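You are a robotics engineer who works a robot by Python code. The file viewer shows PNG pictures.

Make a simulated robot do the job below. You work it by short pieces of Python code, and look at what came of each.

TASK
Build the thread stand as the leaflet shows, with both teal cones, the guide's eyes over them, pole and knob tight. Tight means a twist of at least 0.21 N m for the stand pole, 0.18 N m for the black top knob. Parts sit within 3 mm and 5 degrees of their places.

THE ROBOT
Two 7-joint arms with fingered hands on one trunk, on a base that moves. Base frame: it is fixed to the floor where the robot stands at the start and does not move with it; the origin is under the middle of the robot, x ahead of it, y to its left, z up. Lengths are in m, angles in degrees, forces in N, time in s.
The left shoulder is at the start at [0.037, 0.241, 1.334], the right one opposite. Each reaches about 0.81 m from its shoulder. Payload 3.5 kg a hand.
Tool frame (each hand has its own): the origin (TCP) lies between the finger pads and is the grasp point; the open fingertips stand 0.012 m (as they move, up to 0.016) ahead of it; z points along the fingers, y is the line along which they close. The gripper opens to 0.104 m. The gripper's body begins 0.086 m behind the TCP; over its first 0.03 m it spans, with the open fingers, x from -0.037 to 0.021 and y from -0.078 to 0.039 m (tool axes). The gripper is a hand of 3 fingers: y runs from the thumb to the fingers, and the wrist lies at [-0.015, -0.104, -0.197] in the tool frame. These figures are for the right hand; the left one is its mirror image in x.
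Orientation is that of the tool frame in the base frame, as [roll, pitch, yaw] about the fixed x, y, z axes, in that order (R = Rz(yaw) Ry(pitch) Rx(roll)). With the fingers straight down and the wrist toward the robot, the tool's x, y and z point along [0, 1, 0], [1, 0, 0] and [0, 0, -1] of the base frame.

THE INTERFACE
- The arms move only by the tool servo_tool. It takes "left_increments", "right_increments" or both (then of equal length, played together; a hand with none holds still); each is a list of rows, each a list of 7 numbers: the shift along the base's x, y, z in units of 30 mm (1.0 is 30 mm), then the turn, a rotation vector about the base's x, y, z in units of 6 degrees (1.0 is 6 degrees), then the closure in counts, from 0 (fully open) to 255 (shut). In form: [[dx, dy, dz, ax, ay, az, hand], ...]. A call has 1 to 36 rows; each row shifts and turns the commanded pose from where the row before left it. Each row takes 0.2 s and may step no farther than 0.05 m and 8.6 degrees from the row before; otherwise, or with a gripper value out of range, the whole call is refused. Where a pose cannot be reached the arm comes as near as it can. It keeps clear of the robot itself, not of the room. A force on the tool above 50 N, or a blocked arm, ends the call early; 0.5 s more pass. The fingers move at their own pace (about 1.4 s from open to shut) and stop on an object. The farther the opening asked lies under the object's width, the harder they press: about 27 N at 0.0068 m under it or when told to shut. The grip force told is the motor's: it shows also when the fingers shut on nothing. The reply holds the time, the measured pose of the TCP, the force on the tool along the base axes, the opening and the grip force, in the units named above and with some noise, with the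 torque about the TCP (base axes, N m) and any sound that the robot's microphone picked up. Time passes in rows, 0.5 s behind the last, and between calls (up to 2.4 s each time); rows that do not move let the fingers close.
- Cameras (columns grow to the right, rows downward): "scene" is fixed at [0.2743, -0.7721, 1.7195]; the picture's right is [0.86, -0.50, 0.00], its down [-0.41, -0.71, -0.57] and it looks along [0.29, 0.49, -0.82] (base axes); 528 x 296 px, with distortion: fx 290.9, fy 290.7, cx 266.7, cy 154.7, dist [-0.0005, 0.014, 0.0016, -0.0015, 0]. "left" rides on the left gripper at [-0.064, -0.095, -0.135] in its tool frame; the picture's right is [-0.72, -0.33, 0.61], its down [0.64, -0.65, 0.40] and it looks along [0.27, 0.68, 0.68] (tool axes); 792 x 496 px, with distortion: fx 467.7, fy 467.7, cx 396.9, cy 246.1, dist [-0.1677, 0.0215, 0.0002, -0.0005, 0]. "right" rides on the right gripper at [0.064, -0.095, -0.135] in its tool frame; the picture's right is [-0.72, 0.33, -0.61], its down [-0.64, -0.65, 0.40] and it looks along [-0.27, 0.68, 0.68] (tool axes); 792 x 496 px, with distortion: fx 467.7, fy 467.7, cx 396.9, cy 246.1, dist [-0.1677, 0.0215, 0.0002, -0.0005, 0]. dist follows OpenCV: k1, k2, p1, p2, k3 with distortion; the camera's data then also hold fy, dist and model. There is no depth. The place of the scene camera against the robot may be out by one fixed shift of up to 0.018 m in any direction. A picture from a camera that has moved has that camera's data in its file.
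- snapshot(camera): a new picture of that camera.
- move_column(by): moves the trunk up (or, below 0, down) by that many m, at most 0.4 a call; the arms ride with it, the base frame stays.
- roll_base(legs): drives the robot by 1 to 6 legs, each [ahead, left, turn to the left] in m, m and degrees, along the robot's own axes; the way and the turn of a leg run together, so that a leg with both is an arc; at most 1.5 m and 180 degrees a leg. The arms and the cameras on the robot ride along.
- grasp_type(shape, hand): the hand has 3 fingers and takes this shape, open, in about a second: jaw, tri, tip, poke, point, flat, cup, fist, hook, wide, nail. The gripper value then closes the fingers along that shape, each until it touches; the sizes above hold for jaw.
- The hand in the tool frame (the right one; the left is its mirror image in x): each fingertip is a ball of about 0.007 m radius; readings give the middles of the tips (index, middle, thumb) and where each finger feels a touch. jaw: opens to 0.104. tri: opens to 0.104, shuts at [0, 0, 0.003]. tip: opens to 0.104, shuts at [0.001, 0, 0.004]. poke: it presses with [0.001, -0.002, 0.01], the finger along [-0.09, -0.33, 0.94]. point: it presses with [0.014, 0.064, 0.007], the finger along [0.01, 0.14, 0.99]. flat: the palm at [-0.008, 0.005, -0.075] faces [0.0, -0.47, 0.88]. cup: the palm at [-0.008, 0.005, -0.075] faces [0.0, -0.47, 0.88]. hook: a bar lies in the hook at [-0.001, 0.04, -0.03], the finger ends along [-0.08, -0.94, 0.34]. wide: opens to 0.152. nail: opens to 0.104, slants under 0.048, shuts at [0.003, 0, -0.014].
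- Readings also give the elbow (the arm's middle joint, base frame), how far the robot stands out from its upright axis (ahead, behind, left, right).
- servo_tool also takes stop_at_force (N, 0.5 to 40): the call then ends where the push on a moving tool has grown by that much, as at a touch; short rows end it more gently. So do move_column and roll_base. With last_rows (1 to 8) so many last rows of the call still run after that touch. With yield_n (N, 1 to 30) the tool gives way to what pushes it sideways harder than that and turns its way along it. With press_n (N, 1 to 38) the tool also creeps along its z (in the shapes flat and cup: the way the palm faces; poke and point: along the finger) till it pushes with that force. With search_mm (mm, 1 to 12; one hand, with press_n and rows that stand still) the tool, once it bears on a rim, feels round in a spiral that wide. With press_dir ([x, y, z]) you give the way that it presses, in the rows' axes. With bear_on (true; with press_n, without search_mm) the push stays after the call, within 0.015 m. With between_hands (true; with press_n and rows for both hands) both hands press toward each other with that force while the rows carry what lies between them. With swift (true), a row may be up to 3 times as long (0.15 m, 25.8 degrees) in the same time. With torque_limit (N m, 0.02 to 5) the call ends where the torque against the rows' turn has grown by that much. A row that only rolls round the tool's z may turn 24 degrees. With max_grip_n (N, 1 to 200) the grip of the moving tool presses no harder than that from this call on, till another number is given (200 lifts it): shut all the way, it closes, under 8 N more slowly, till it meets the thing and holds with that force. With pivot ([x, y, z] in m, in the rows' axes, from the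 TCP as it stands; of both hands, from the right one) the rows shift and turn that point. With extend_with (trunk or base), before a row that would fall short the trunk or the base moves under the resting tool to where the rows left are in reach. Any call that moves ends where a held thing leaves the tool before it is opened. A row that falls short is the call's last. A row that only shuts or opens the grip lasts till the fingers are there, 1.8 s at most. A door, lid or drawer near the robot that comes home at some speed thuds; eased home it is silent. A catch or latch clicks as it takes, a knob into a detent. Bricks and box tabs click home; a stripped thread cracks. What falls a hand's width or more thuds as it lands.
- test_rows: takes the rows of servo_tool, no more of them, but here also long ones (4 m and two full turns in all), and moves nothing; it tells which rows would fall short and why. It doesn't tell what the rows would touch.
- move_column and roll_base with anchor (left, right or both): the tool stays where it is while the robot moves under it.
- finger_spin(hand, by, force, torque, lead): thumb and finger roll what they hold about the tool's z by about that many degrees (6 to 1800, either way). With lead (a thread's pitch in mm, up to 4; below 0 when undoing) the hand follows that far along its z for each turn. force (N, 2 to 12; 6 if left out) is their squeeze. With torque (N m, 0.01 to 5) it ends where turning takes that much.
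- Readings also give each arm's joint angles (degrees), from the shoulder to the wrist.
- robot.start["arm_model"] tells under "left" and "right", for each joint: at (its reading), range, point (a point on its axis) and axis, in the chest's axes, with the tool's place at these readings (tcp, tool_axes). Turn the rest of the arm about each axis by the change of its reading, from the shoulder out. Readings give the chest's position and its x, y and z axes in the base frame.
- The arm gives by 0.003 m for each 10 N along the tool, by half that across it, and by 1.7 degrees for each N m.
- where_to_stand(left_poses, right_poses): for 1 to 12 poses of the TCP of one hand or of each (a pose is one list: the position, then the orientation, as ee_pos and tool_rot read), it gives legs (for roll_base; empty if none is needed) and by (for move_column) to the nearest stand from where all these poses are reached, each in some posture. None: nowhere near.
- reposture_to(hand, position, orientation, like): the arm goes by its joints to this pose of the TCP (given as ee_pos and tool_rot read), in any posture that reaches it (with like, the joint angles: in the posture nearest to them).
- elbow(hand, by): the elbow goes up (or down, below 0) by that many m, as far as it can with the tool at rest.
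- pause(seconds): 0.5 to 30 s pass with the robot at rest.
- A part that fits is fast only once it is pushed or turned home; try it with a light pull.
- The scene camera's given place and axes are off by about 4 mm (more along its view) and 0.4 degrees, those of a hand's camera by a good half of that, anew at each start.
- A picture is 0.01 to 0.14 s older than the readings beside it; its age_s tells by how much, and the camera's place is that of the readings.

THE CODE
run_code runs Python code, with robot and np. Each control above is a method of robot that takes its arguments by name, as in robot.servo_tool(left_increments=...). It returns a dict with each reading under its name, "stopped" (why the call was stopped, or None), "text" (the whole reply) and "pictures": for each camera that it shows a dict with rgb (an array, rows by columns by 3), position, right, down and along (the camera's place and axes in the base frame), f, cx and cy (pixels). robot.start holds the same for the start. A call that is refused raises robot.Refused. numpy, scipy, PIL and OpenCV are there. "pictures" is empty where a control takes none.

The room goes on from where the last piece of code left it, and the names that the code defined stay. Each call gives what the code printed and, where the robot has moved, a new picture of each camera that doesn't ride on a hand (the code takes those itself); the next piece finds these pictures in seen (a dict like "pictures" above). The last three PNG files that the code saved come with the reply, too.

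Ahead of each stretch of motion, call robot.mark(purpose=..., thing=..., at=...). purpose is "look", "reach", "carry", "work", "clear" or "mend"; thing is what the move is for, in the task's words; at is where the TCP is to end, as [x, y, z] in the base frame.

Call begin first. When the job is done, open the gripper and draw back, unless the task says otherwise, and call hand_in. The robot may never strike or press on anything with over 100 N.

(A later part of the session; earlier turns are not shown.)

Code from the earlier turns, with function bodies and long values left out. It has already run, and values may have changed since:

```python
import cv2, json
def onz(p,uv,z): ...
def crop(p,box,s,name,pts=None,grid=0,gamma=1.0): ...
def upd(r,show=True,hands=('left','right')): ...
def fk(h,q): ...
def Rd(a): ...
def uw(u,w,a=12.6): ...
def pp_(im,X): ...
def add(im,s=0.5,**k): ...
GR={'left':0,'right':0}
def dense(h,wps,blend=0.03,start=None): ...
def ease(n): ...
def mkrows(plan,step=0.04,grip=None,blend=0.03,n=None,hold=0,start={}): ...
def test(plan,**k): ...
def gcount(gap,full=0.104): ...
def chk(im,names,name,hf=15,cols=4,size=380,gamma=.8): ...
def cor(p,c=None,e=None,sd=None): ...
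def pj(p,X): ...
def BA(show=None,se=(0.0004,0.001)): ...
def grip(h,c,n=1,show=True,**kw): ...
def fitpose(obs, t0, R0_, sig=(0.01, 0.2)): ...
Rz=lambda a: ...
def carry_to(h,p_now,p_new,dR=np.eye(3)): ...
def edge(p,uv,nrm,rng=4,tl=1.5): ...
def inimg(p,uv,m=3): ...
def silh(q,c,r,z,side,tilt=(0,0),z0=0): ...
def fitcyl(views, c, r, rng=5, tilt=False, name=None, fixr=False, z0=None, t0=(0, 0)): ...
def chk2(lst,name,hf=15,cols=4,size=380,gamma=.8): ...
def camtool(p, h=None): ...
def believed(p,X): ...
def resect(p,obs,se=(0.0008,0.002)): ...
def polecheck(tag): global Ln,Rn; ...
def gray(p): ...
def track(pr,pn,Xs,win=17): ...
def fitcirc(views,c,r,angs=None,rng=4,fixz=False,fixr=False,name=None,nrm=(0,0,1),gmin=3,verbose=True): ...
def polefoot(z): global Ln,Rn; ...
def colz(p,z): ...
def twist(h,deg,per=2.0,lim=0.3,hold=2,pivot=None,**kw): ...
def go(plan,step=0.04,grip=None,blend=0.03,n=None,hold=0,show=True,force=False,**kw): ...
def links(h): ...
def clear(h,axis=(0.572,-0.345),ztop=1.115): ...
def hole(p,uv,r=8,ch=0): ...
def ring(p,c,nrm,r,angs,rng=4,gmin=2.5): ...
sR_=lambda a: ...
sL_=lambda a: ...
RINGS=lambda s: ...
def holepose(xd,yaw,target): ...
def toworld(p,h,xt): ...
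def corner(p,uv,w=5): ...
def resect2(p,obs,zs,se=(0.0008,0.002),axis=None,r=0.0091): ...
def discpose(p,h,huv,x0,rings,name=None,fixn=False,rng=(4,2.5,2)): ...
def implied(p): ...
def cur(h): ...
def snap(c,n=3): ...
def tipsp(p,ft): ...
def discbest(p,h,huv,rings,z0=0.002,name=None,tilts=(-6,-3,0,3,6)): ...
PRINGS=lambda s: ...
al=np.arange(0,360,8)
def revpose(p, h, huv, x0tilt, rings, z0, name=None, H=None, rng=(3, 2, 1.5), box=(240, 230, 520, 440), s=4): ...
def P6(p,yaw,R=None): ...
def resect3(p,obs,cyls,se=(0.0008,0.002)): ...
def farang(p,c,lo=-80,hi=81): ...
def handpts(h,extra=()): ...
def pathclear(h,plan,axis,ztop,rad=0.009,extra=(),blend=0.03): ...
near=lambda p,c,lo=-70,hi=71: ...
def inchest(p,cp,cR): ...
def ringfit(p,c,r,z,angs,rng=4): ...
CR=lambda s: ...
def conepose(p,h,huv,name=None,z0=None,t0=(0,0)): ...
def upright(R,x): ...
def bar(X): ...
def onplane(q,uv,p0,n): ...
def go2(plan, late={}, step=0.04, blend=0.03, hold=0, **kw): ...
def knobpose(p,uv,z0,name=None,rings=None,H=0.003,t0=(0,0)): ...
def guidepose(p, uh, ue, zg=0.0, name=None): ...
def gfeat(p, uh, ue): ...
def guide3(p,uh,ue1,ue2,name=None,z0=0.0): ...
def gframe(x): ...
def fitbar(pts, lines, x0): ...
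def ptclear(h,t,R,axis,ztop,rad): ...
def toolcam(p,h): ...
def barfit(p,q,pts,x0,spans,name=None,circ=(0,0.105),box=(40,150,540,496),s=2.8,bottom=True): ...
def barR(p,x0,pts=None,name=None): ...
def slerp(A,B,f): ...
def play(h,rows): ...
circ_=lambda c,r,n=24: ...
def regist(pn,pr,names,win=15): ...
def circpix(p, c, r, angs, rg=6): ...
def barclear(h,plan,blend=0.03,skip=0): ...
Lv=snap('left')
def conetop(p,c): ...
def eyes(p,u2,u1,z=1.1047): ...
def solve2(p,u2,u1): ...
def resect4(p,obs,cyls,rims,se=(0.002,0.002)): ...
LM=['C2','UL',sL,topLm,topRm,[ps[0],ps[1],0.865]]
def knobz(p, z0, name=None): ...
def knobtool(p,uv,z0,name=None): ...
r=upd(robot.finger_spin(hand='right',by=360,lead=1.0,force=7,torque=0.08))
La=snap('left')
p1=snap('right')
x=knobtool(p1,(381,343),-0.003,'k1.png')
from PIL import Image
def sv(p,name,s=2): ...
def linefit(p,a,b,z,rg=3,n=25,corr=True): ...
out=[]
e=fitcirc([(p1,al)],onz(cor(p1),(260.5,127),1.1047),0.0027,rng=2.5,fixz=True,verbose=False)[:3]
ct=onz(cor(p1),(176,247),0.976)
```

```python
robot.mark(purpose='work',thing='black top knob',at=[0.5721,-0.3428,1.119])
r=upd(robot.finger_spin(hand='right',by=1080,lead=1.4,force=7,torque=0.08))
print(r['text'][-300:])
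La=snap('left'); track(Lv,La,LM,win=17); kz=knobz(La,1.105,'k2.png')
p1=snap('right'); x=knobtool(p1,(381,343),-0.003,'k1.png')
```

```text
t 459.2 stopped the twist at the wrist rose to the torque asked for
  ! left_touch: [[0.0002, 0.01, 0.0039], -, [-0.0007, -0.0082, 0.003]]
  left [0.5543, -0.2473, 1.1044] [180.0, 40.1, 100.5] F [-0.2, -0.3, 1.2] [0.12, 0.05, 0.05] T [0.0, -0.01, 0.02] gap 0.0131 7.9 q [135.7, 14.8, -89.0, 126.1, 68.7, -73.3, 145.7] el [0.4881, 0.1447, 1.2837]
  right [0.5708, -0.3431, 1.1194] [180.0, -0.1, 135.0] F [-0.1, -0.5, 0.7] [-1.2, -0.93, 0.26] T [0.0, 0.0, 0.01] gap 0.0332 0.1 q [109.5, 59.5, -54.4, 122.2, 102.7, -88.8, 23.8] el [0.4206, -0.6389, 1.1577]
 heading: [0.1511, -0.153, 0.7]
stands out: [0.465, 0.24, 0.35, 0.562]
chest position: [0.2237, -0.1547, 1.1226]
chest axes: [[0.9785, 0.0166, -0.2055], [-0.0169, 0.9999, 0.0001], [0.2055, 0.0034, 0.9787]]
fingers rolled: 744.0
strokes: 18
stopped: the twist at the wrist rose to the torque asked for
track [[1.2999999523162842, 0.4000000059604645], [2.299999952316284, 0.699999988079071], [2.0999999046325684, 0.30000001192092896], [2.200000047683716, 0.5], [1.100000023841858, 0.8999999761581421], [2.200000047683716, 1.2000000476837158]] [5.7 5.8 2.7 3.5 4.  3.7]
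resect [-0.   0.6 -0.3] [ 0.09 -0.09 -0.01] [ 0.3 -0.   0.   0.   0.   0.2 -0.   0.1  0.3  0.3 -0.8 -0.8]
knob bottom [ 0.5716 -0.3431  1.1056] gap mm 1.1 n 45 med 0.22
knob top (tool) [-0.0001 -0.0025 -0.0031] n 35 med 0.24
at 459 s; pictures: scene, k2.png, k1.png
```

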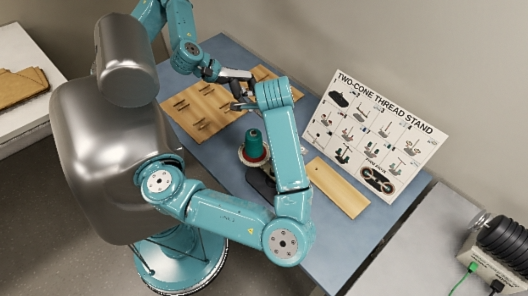

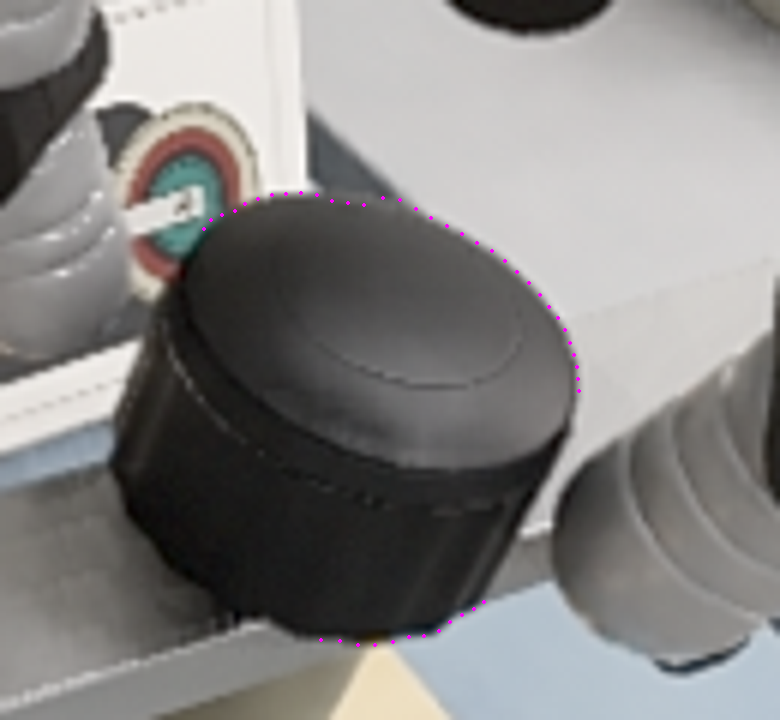

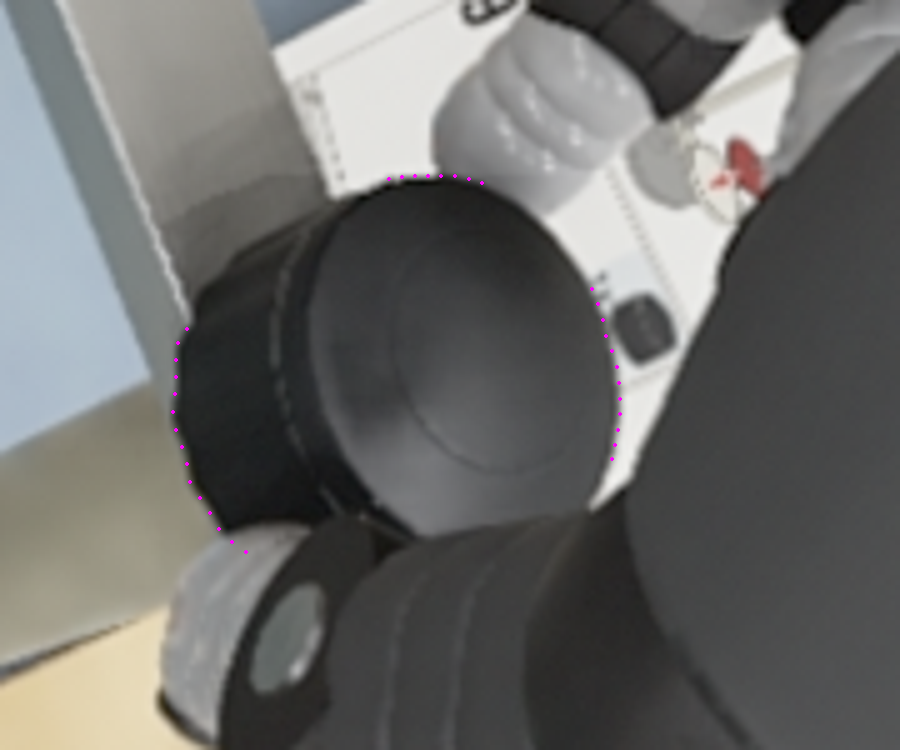

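```python
t0,R0=cur('right'); tK=t0.copy(); print(t0)
GR['right']=gcount(0.04)
robot.mark(purpose='reach',thing='black top knob',at=list(map(float,t0+[0,0,0.012])))
r=upd(robot.servo_tool(right_increments=[[0,0,0.2,0,0,0,GR['right']]]*2),hands=('right',))
r=upd(robot.grasp_type(shape='tri',hand='right')); GR['right']=0
print(r['right_fingertips'])
La=snap('left'); p1=snap('right'); sv(La,'L.png'); sv(p1,'R.png')
```

```text
[ 0.5733 -0.3429  1.118 ]
t 460.0 stopped None
  ! left_touch: [[0.0004, 0.01, 0.004], -, [-0.0002, -0.0078, 0.0033]]
  right [0.572, -0.3421, 1.1307] [-179.9, -0.1, 135.0] F [0.0, -0.6, 0.6]  T [0.04, -0.01, 0.02] gap 0.0403 0.1 q [111.1, 58.3, -53.8, 120.3, 103.7, -90.5, 23.8] el [0.425, -0.6357, 1.1612]
t 460.9 stopped None
  ! left_touch: [[0.0003, 0.0102, 0.0046], -, [-0.0001, -0.0078, 0.003]]
  left [0.5543, -0.2473, 1.1044] [180.0, 40.2, 100.4] F [0.1, -1.2, 1.4]  T [-0.01, -0.02, 0.02] gap 0.0131 7.9 q [135.7, 14.8, -89.0, 126.1, 68.7, -73.3, 145.7] el [0.4881, 0.1447, 1.2837]
  right [0.5721, -0.3422, 1.1306] [-179.9, -0.1, 135.0] F [-0.3, -0.4, 0.4]  T [0.0, 0.05, -0.02] gap 0.0994 0.0 q [111.1, 58.3, -53.8, 120.4, 103.6, -90.5, 23.8] el [0.425, -0.6357, 1.1612]
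[[0.0068, 0.0568, 0.0032], [-0.0092, 0.0536, 0.0041], [0.0004, -0.0596, 0.0019]]
at 461 s; pictures: scene, L.png, R.png
```

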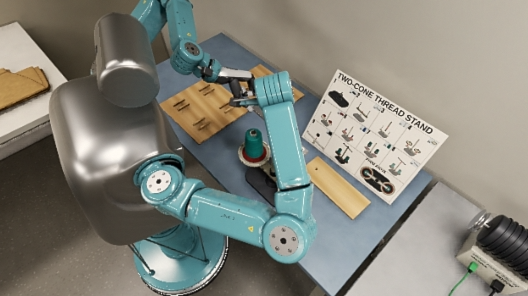

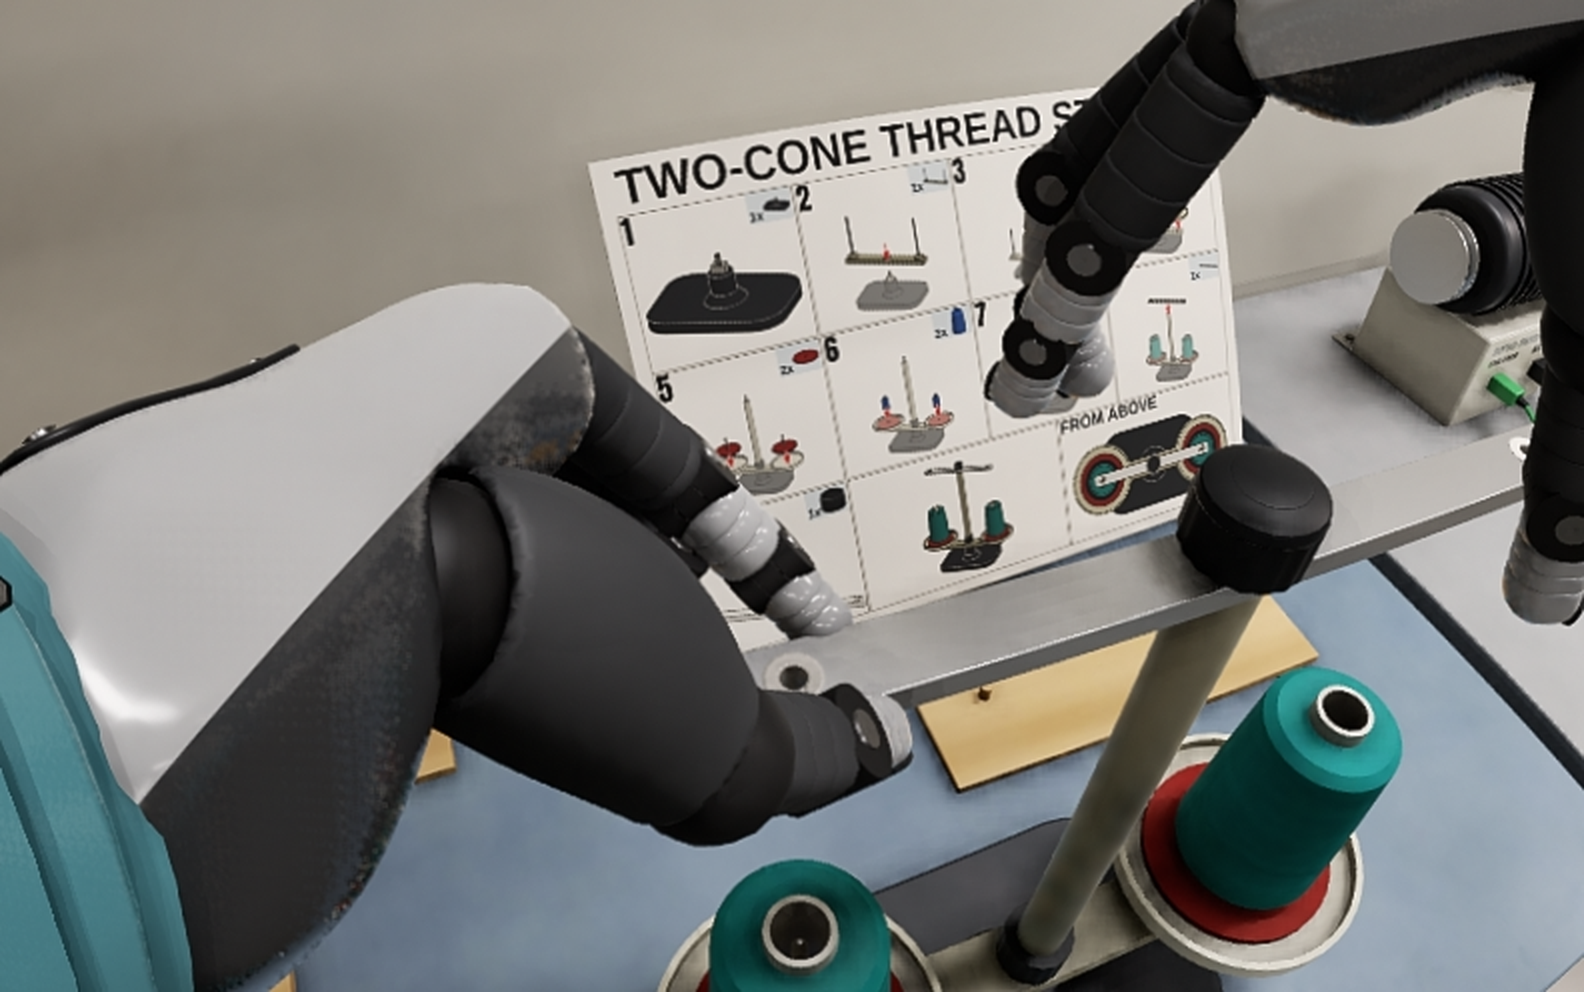

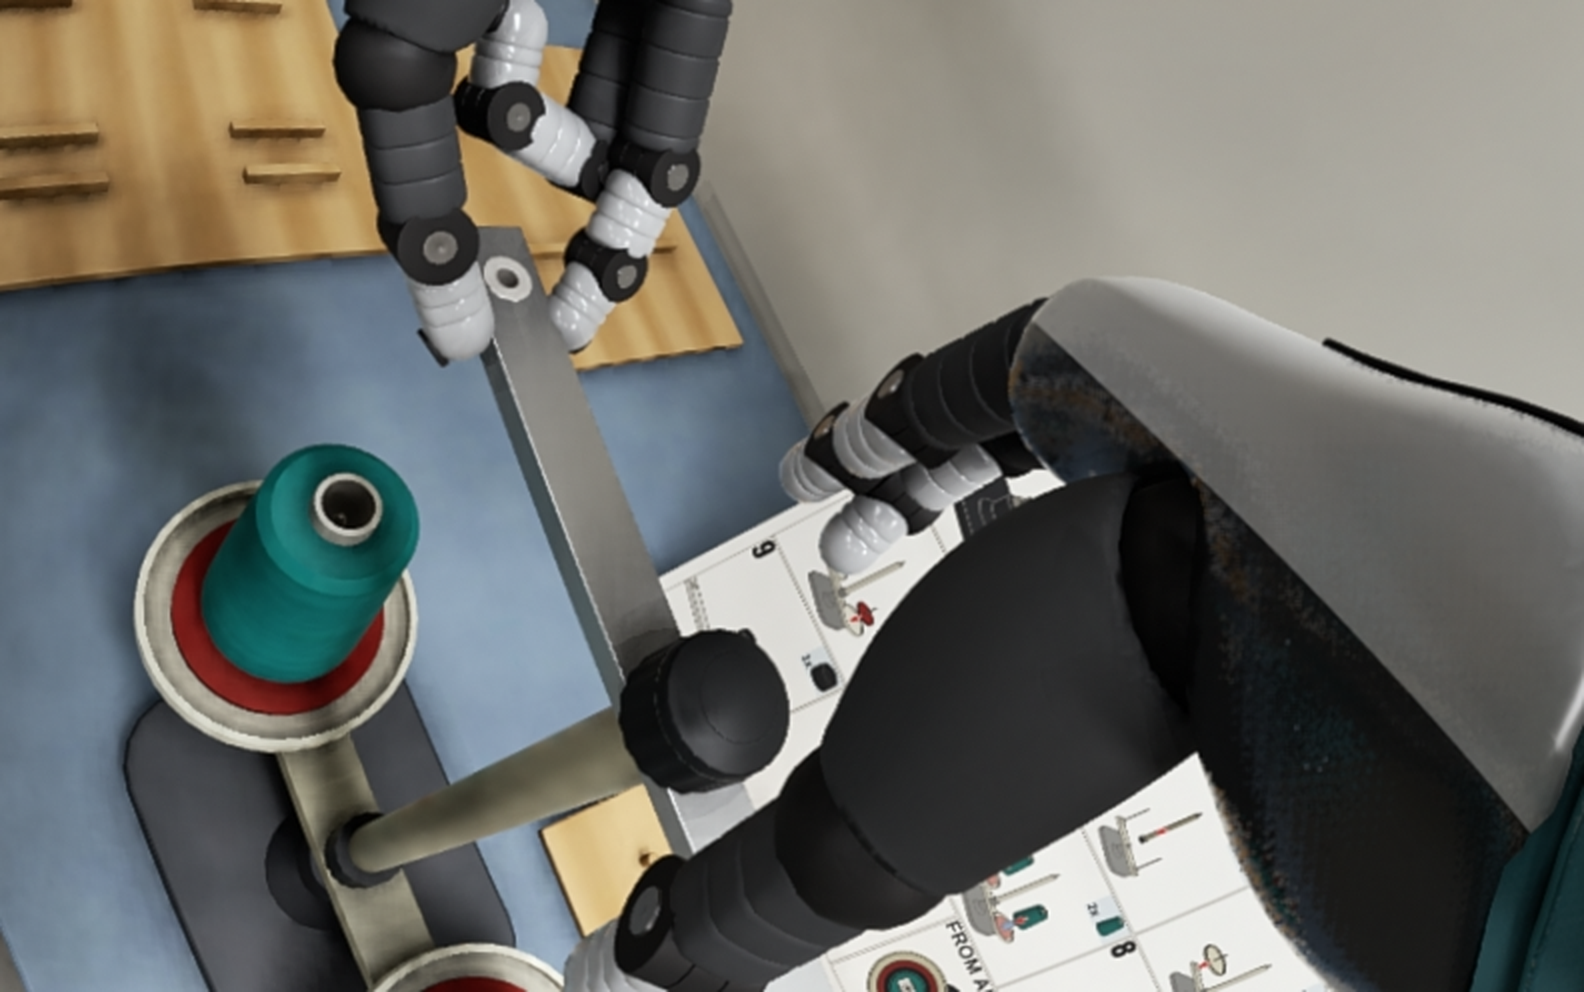

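```python
robot.mark(purpose='reach',thing='black top knob',at=list(map(float,tK+[0,0,-0.001])))
g=gcount(0.040); GR['right']=g
r=upd(robot.servo_tool(right_increments=[[0,0,-0.013/.03/4,0,0,0,g]]*4+[[0,0,0,0,0,0,g]]*2),hands=('right',))
print(r['right_fingertips'])
p1=snap('right'); x=knobtool(p1,(382,342),-0.004,'k1.png')
La=snap('left'); crop(La,(520,150,792,330),4,'k2.png',gamma=.7)
```

```text
t 462.6 stopped None
  ! left_touch: [[-0.0005, 0.0097, 0.0041], -, [0.0002, -0.0082, 0.0026]]
  right [0.5715, -0.3424, 1.1186] [-179.9, -0.1, 135.0] F [0.0, -0.2, 0.2] [0.04, -0.01, -0.25] T [0.03, 0.0, 0.03] gap 0.0398 0.0 q [109.2, 59.6, -54.1, 122.3, 102.6, -88.9, 23.8] el [0.4193, -0.64, 1.1563]
[[0.0086, 0.0264, 0.0043], [-0.0091, 0.0268, 0.0041], [-0.0004, -0.0271, 0.0027]]
knob top (tool) [ 0.     -0.0024 -0.0041] n 35 med 0.19
at 463 s; pictures: scene, k1.png, k2.png
```

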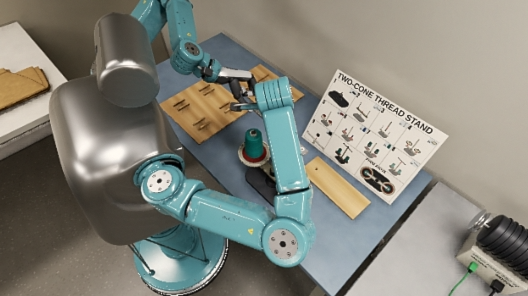

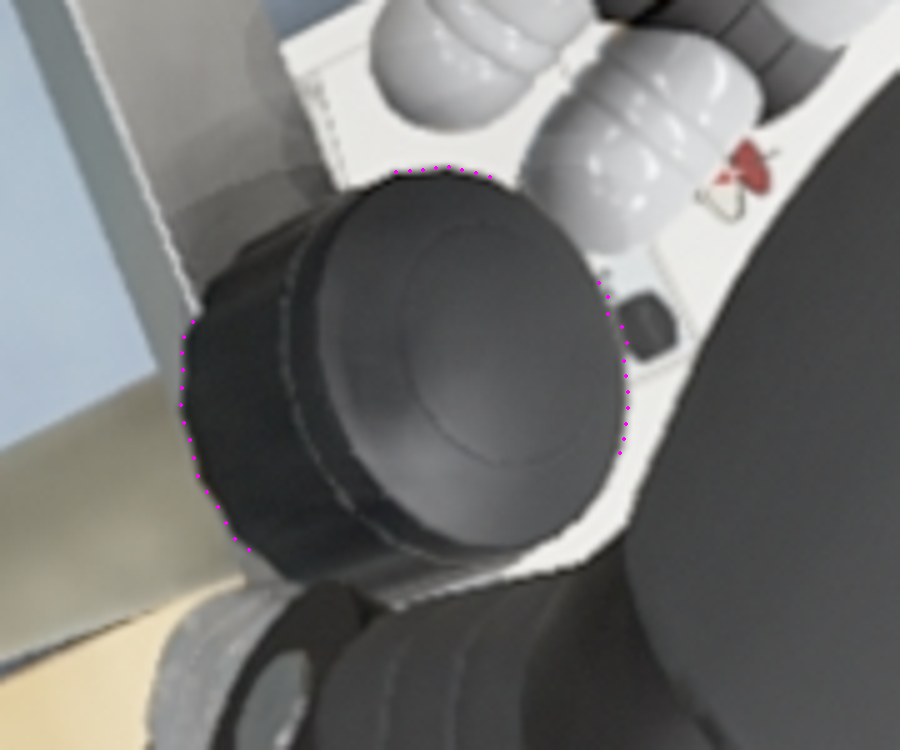

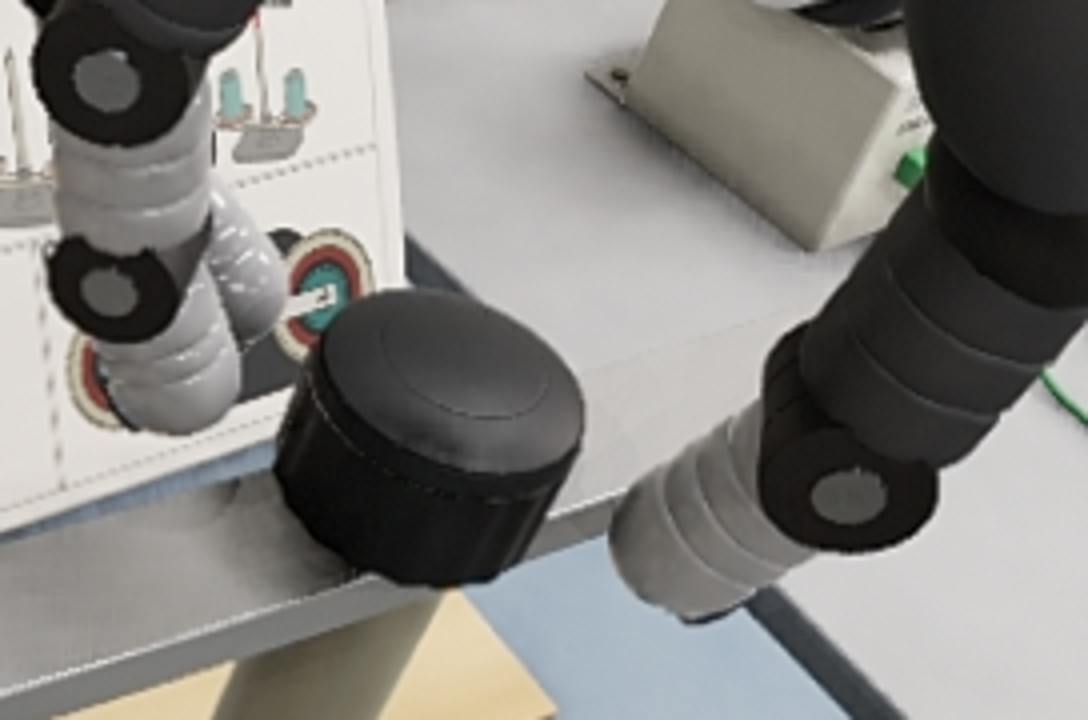

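```python
t,R=cur('right'); d=R@np.array([0,-0.0006,0])
robot.mark(purpose='work',thing='black top knob',at=list(map(float,t+d)))
GR['right']=255
r=upd(robot.servo_tool(right_increments=[[d[0]/.03,d[1]/.03,0,0,0,0,255]]+[[0,0,0,0,0,0,255]]*6,max_grip_n=24))
print(r['right_fingertips'],r['right_touch'])
La=snap('left'); track(Lv,La,LM,win=17)
p1=snap('right'); x=knobtool(p1,(382,342),-0.004,'k1.png')
crop(La,(520,150,792,330),4,'k2.png',gamma=.7)
```

```text
t 465.0 stopped None
  ! left_touch: [[-0.0001, 0.0104, 0.0044], -, [-0.0001, -0.0081, 0.0035]]
  ! right_touch: [[0.0055, 0.0135, 0.0031], [-0.0058, 0.014, 0.0041], [-0.0005, -0.0134, 0.002]]
  left [0.5543, -0.2473, 1.1044] [180.0, 40.2, 100.4] F [0.8, -0.7, 1.7] [0.33, -0.31, 1.38] T [0.0, -0.03, 0.02] gap 0.0131 7.9 q [135.7, 14.8, -89.0, 126.1, 68.7, -73.3, 145.7] el [0.4881, 0.1447, 1.2837]
  right [0.572, -0.3447, 1.1192] [180.0, -0.1, 135.0] F [-0.4, 0.2, -0.6] [-0.1, -0.03, -0.14] T [0.02, -0.03, 0.03] gap 0.0222 16.9 q [109.1, 59.8, -54.0, 122.3, 102.7, -88.9, 23.7] el [0.4204, -0.6422, 1.1565]
[[0.008, 0.0176, 0.0028], [-0.0079, 0.0185, 0.0045], [-0.0001, -0.0179, 0.0028]] [[0.0055, 0.0135, 0.0031], [-0.0058, 0.014, 0.0041], [-0.0005, -0.0134, 0.002]]
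track [[1.2000000476837158, 0.4000000059604645], [1.7999999523162842, 0.6000000238418579], [2.0, 0.20000000298023224], [2.0, 0.30000001192092896], [1.0, 0.8999999761581421], [1.7999999523162842, 1.5]] [5.5 2.9 1.8 2.1 2.9 3.8]
resect [-0.   0.6 -0.4] [ 0.06 -0.09 -0.03] [ 0.2 -0.1  0.2  0.1 -0.1  0.3 -0.1  0.3  0.2  0.3 -0.5 -1. ]
knob top (tool) [ 0.0003 -0.0017 -0.0042] n 34 med 0.21
at 465 s; pictures: scene, k1.png, k2.png
```

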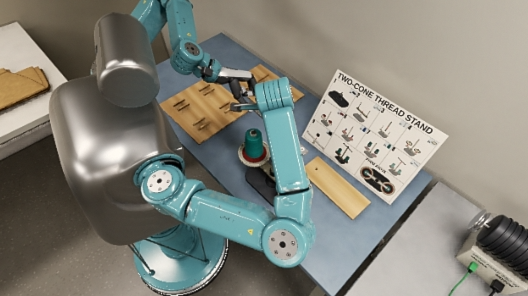

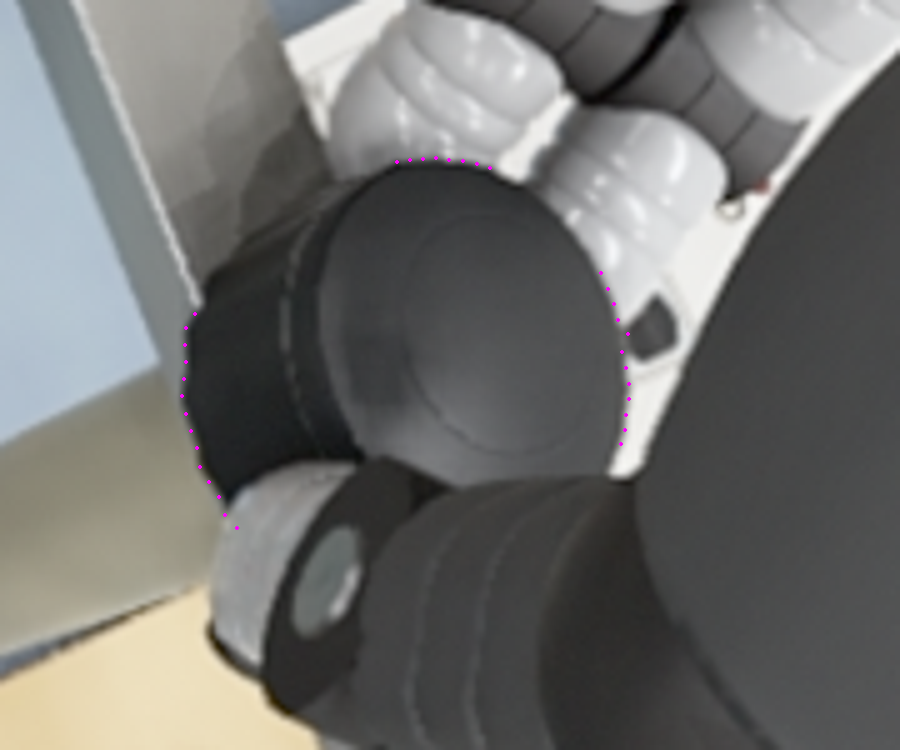

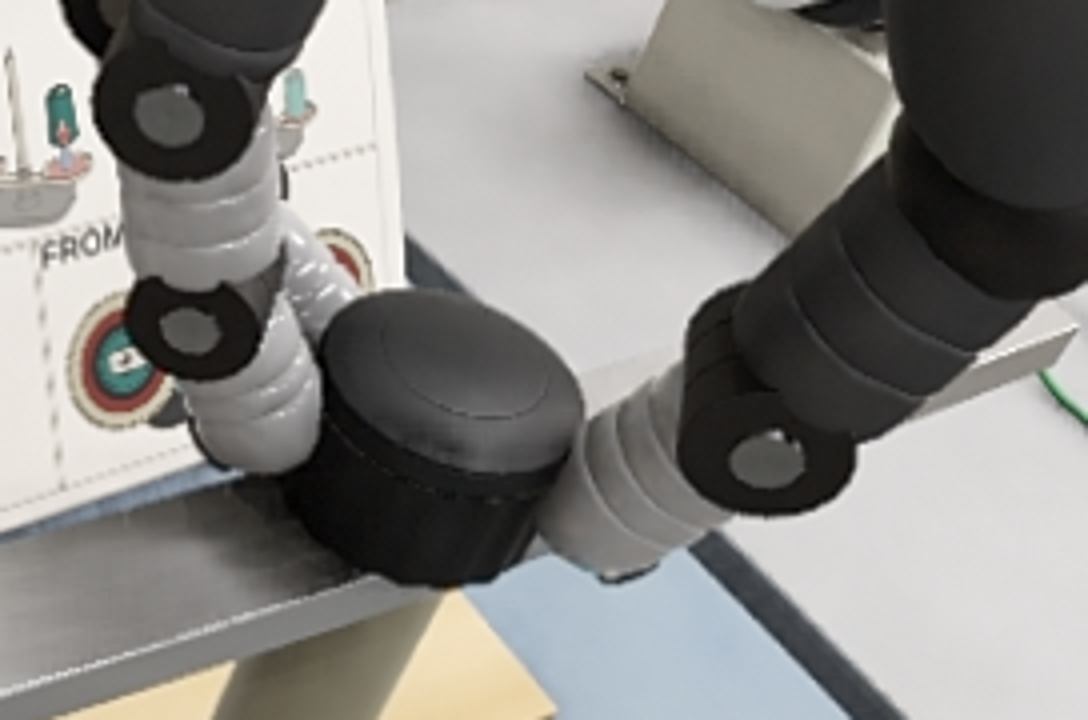

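```python
robot.mark(purpose='work',thing='black top knob',at=list(map(float,cur('right')[0])))
pb=p1
r=twist('right',-20,per=1.5,lim=0.22,hold=2)
print(r['right_fingertips'],r['right_touch']); print('left',r['left_contact_force'],r.get('left_mean force'),r['left_ft_torque'],r['left_fingertips'])
La=snap('left'); track(Lv,La,LM,win=17)
p1=snap('right'); x=knobtool(p1,(382,342),-0.004,'k1.png')
crop(La,(520,150,792,330),4,'k2.png',gamma=.7)
```

```text
t 467.7 stopped stopped in row 8 (right hand): the torque grew by the amount asked; the commanded pose is now the measured one
  ! left_touch: [[-0.0001, 0.0106, 0.0045], -, [-0.0001, -0.0069, 0.0032]]
  ! right_touch: [[0.0059, 0.0138, 0.0039], [-0.0085, 0.0141, 0.0038], [-0.0012, -0.0132, 0.002]]
  right [0.5711, -0.3433, 1.1183] [180.0, -0.4, 125.8] F [-1.7, 0.9, 0.2]  T [0.01, -0.01, 0.24] gap 0.0208 22.9 q [111.0, 59.4, -55.0, 125.3, 98.7, -90.8, 35.0] el [0.4177, -0.6379, 1.1615]
[[0.0086, 0.0176, 0.0043], [-0.0099, 0.017, 0.004], [-0.0031, -0.0177, 0.002]] [[0.0059, 0.0138, 0.0039], [-0.0085, 0.0141, 0.0038], [-0.0012, -0.0132, 0.002]]
left [1.1, -0.9, 0.8] None [-0.01, -0.02, -0.03] [[-0.0003, 0.0148, 0.0033], [0.0096, -0.0017, -0.0595], [-0.0002, -0.0132, 0.003]]
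track [[1.7000000476837158, 1.2000000476837158], [1.600000023841858, 1.2999999523162842], [2.200000047683716, 2.299999952316284], [2.200000047683716, 2.4000000953674316], [2.0999999046325684, 2.0999999046325684], [3.0999999046325684, 2.5]] [4.8 4.9 3.6 3.7 3.2 3. ]
resect [ 1.   0.3 -0.6] [ 0.14 -0.14 -0.04] [ 0.2  0.2  0.3  0.   0.1  0.1  0.1  0.1  0.1  0.1 -1.1 -0.7]
knob top (tool) [ 0.0002 -0.0022 -0.004 ] n 15 med 0.39
at 468 s; pictures: scene, k1.png, k2.png
```

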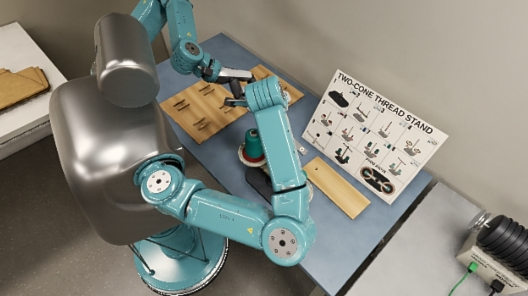

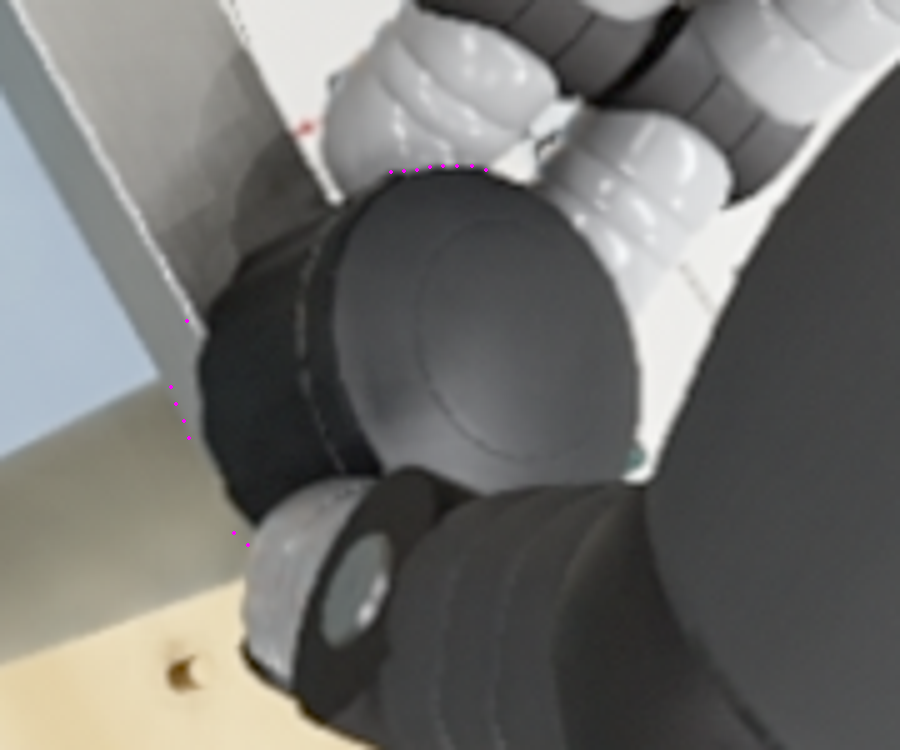

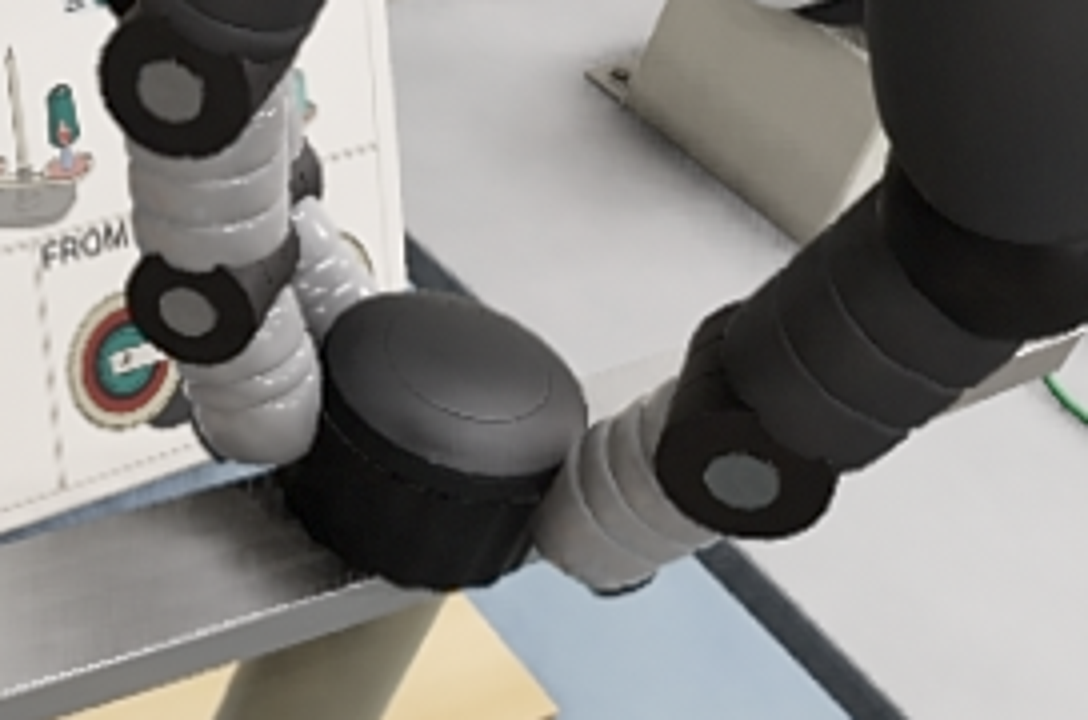

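```python
T=[];F=[];FL=[];TL=[]
for i in range(12):
    s=robot.snapshot(camera='scene')
    if 'right_ft_torque' in s: T.append(s['right_ft_torque']);F.append(s['right_contact_force']);FL.append(s['left_contact_force']);TL.append(s['left_ft_torque'])
print(list(s.keys())[:40]); 
if T: print(np.array(T)[:,2],np.mean(T,0),np.mean(F,0),np.mean(FL,0),np.mean(TL,0),s.get('t'))
# shift of still background against the stand in the left picture
def flow(pa,pb,pts,win=21):
    a=np.array(pts,np.float32); b,s_,er=cv2.calcOpticalFlowPyrLK(gray(pa),gray(pb),a.reshape(-1,1,2),None,winSize=(win,win),maxLevel=1); return (b.reshape(-1,2)-a).round(1)
Lb=snap('left')
pts=[(315,92),(361,135),(482,268),(479,393),(492,347),(401,467),(671,357),(517,475),(530,411),(397,339),(676,440)]
print(dict(zip(['title','fig1','fig10','board','peg','coneL','coneR','polefoot','basecorner','eye2','dishR'],flow(Lv,Lb,pts).tolist())))
```

```text
['stopped', 'text', 'taken', 'pictures']
{'title': [0.0, -1.2000000476837158], 'fig1': [-0.20000000298023224, -1.5], 'fig10': [-0.5, -1.5], 'board': [-0.6000000238418579, -1.899999976158142], 'peg': [19.5, -17.0], 'coneL': [-0.800000011920929, -4.300000190734863], 'coneR': [-1.100000023841858, -2.5], 'polefoot': [0.30000001192092896, -1.5], 'basecorner': [-1.899999976158142, -1.7000000476837158], 'eye2': [20.200000762939453, -5.800000190734863], 'dishR': [-0.699999988079071, -2.299999952316284]}
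at 468 s; pictures: none, as the robot has not moved
```

```python
Lb0=Lb; pb=p1
robot.mark(purpose='work',thing='black top knob',at=list(map(float,cur('right')[0])))
rows=[[-0.0001/.03,0.0001/.03,0,0,0,-1/6,255]]*3+[[0,0,0,0,0,0,255]]*3
r=upd(robot.servo_tool(right_increments=rows,torque_limit=0.08))
print(r['right_fingertips'])
Lb=snap('left')
pts=[(315,92),(361,135),(482,268),(479,393),(492,347),(401,467),(671,357),(517,475),(530,411),(397,339),(676,440)]
print(dict(zip(['title','fig1','fig10','board','peg','coneL','coneR','polefoot','basecorner','eye2','dishR'],flow(Lb0,Lb,pts).round(1).tolist())))
```

```text
t 469.4 stopped None
  ! left_touch: [[-0.0007, 0.0113, 0.0038], -, [0.0, -0.0068, 0.0029]]
  ! right_touch: [[0.0056, 0.0134, 0.0026], [-0.0082, 0.0133, 0.0042], [-0.0008, -0.0137, 0.0022]]
  left [0.5559, -0.2461, 1.1052] [180.0, 40.2, 100.4] F [2.7, -0.3, 1.7] [1.77, -0.06, 0.57] T [0.04, -0.01, -0.01] gap 0.0131 8.4 q [135.7, 14.8, -89.0, 126.0, 68.7, -73.3, 145.6] el [0.4881, 0.1447, 1.2837]
  right [0.5712, -0.3436, 1.1183] [179.8, -0.4, 123.2] F [-0.8, -1.1, -0.3] [-0.6, -0.85, 0.3] T [0.02, -0.04, 0.29] gap 0.0208 24.3 q [111.5, 59.3, -55.3, 126.0, 97.6, -91.5, 38.1] el [0.4218, -0.6364, 1.1592]
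[[0.0102, 0.0175, 0.0031], [-0.0099, 0.017, 0.004], [-0.0012, -0.018, 0.0021]]
{'title': [0.10000000149011612, 0.20000000298023224], 'fig1': [0.10000000149011612, 0.30000001192092896], 'fig10': [0.10000000149011612, 0.30000001192092896], 'board': [0.10000000149011612, 0.4000000059604645], 'peg': [0.10000000149011612, 0.20000000298023224], 'coneL': [-0.10000000149011612, 0.30000001192092896], 'coneR': [0.20000000298023224, 0.5], 'polefoot': [-0.10000000149011612, 0.5], 'basecorner': [0.20000000298023224, 0.4000000059604645], 'eye2': [-0.30000001192092896, 0.0], 'dishR': [0.20000000298023224, 0.20000000298023224]}
at 469 s; pictures: scene
```

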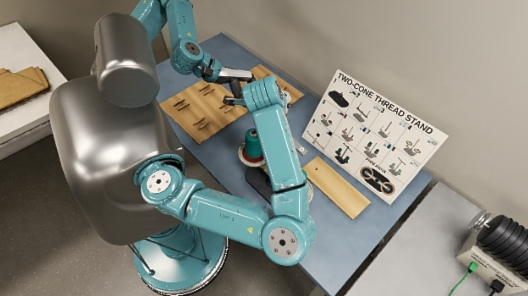

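```python
print([ (j['range']) for j in robot.start['arm_model']['right']['joints']] if 'joints' in robot.start['arm_model']['right'] else robot.start['arm_model']['right'])
t,R=cur('right')
from scipy.spatial.transform import Rotation as Rot
def tilt(R,ax,deg): return Rot.from_rotvec(np.radians(deg)*np.array(ax,float)).as_matrix()@R
for P,RR in [((0.69,-0.42,1.17),Rd(33)),((0.60,-0.52,1.17),Rd(25)),((0.56,-0.54,1.18),tilt(Rd(20),(0,1,0),-20)),((0.52,-0.56,1.18),tilt(Rd(15),(0,1,0),-25))]:
    plan={'right':[(t+[0,0,0.03],R),(np.array(P),RR)]}
    rr=robot.test_rows(**mkrows(plan,0.04,None,0.03,None,0)); print(P,rr['text'][:300])
```

```text
{'at': [-8.13, 49.1, 12.43, 143.81, 41.04, -89.56, 31.73], 'range': [[-66.0, 170.0], [-23.0, 147.0], [-147.0, 147.0], [2.0, 144.0], [-164.0, 164.0], [-115.0, 115.0], [-172.0, 172.0]], 'point': [[0.02, -0.1735, 0.0], [0.02, -0.2405, 0.0], [0.0116, -0.3089, -0.0586], [0.0205, -0.4725, -0.1948], [0.1006, -0.4417, -0.1575], [0.2254, -0.342, -0.0559], [0.2605, -0.3419, -0.0982]], 'axis': [[0.0, -1.0, 0.0], [-0.99, 0.0, 0.1413], [-0.0925, -0.7558, -0.6482], [-0.1088, -0.6394, 0.7611], [0.6591, 0.5268, 0.5368], [0.4065, -0.85, 0.3351], [0.6378, 0.0014, -0.7702]], 'slides': [False, False, False, False, False, False, False], 'tcp': [0.3387, -0.3266, -0.2481], 'tool_axes': [[-0.0016, 1.0, 0.0005], [0.9989, 0.0016, 0.0458], [0.0458, 0.0005, -0.9989]]}
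(0.69, -0.42, 1.17) every row is in reach
right fingertips at the last pose, as now bent (base frame): [[0.699, -0.403, 1.168], [0.71, -0.42, 1.167], [0.675, -0.431, 1.169]]
(0.6, -0.52, 1.17) every row is in reach
right fingertips at the last pose, as now bent (base frame): [[0.611, -0.504, 1.168], [0.62, -0.522, 1.167], [0.584, -0.529, 1.169]]
(0.56, -0.54, 1.18) every row is in reach
right fingertips at the last pose, as now bent (base frame): [[0.573, -0.526, 1.182], [0.58, -0.544, 1.184], [0.545, -0.547, 1.173]]
(0.52, -0.56, 1.18) every row is in reach
right fingertips at the last pose, as now bent (base frame): [[0.534, -0.547, 1.184], [0.539, -0.566, 1.185], [0.505, -0.566, 1.172]]
at 469 s; pictures: scene
```

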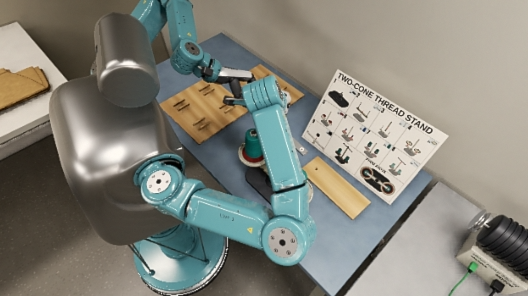

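```python
t,R=cur('right'); PR=np.array([0.58,-0.57,1.21]); RR=tilt(Rd(22),(0,1,0),-15)
plan={'right':[(t+[0,0,0.05],R),(PR,RR)]}
rows=mkrows(plan,0.04,{'right':0},0.03,None,0)['right_increments']
g=gcount(0.046)
rows=[[0,0,0,0,0,0,g]]*2+rows
print(len(rows),robot.test_rows(right_increments=rows)['text'][:100])
assert 'every row is in reach' in robot.test_rows(right_increments=rows)['text']
robot.mark(purpose='clear',thing='black top knob',at=list(map(float,PR)))
Lb0=Lb
r=upd(robot.servo_tool(right_increments=rows)); GR['right']=0
La=snap('left'); track(Lv,La,LM,win=17); knobz(La,1.1055,'k2.png'); a,b=eyes(La,(396.5,339),(763,222))
print(dict(zip(['title','fig1','fig10','board','peg','coneL','coneR','polefoot','basecorner','eye2','dishR'],flow(Lb0,La,pts).round(1).tolist())))
sv(La,'L.png')
```

```text
11 every row is in reach
right fingertips at the last pose, as now bent (base frame): [[0.592, -0.555, 
t 473.1 stopped None
  ! left_touch: [[-0.0005, 0.0096, 0.0033], -, [-0.0001, -0.0089, 0.0028]]
  left [0.5556, -0.2461, 1.1051] [-179.9, 40.1, 100.6] F [-0.5, -0.9, 0.6]  T [-0.01, 0.01, -0.04] gap 0.0131 7.6 q [135.7, 14.8, -89.0, 126.1, 68.7, -73.3, 145.7] el [0.4881, 0.1447, 1.2837]
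  right [0.58, -0.5722, 1.209] [166.1, 5.6, 110.5] F [-0.2, 0.6, -0.4]  T [0.03, 0.01, 0.0] gap 0.0965 0.1 q [111.4, 84.4, -42.4, 105.6, 99.5, -93.9, 4.0] el [0.2964, -0.6886, 1.1473]
track [[1.7000000476837158, 1.2999999523162842], [1.5, 1.2999999523162842], [2.0999999046325684, 2.5], [2.0999999046325684, 2.700000047683716], [1.7999999523162842, 2.0], [2.0999999046325684, 2.0999999046325684]] [4.3 1.6 2.8 2.6 3.9 2.7]
resect [ 1.1  0.3 -0.4] [ 0.12 -0.11 -0.06] [-0.  -0.   0.2  0.1 -0.  -0.   0.  -0.1  0.   0.3 -0.4 -0.4]
knob bottom [ 0.5716 -0.3432  1.1055] gap mm 1.0 n 45 med 0.20
left eye off [1.5 0.7] right eye off [ 0.7 -0.1] len 0.2104 heading 10.45
{'title': [-0.10000000149011612, -0.20000000298023224], 'fig1': [-0.20000000298023224, -0.30000001192092896], 'fig10': [-0.30000001192092896, -0.30000001192092896], 'board': [-0.20000000298023224, -0.4000000059604645], 'peg': [-0.20000000298023224, -0.20000000298023224], 'coneL': [-0.20000000298023224, -0.6000000238418579], 'coneR': [-0.6000000238418579, -0.800000011920929], 'polefoot': [-0.800000011920929, -0.699999988079071], 'basecorner': [-0.20000000298023224, -0.4000000059604645], 'eye2': [0.20000000298023224, 0.5], 'dishR': [-0.6000000238418579, -0.30000001192092896]}
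at 473 s; pictures: scene, k2.png, L.png
```

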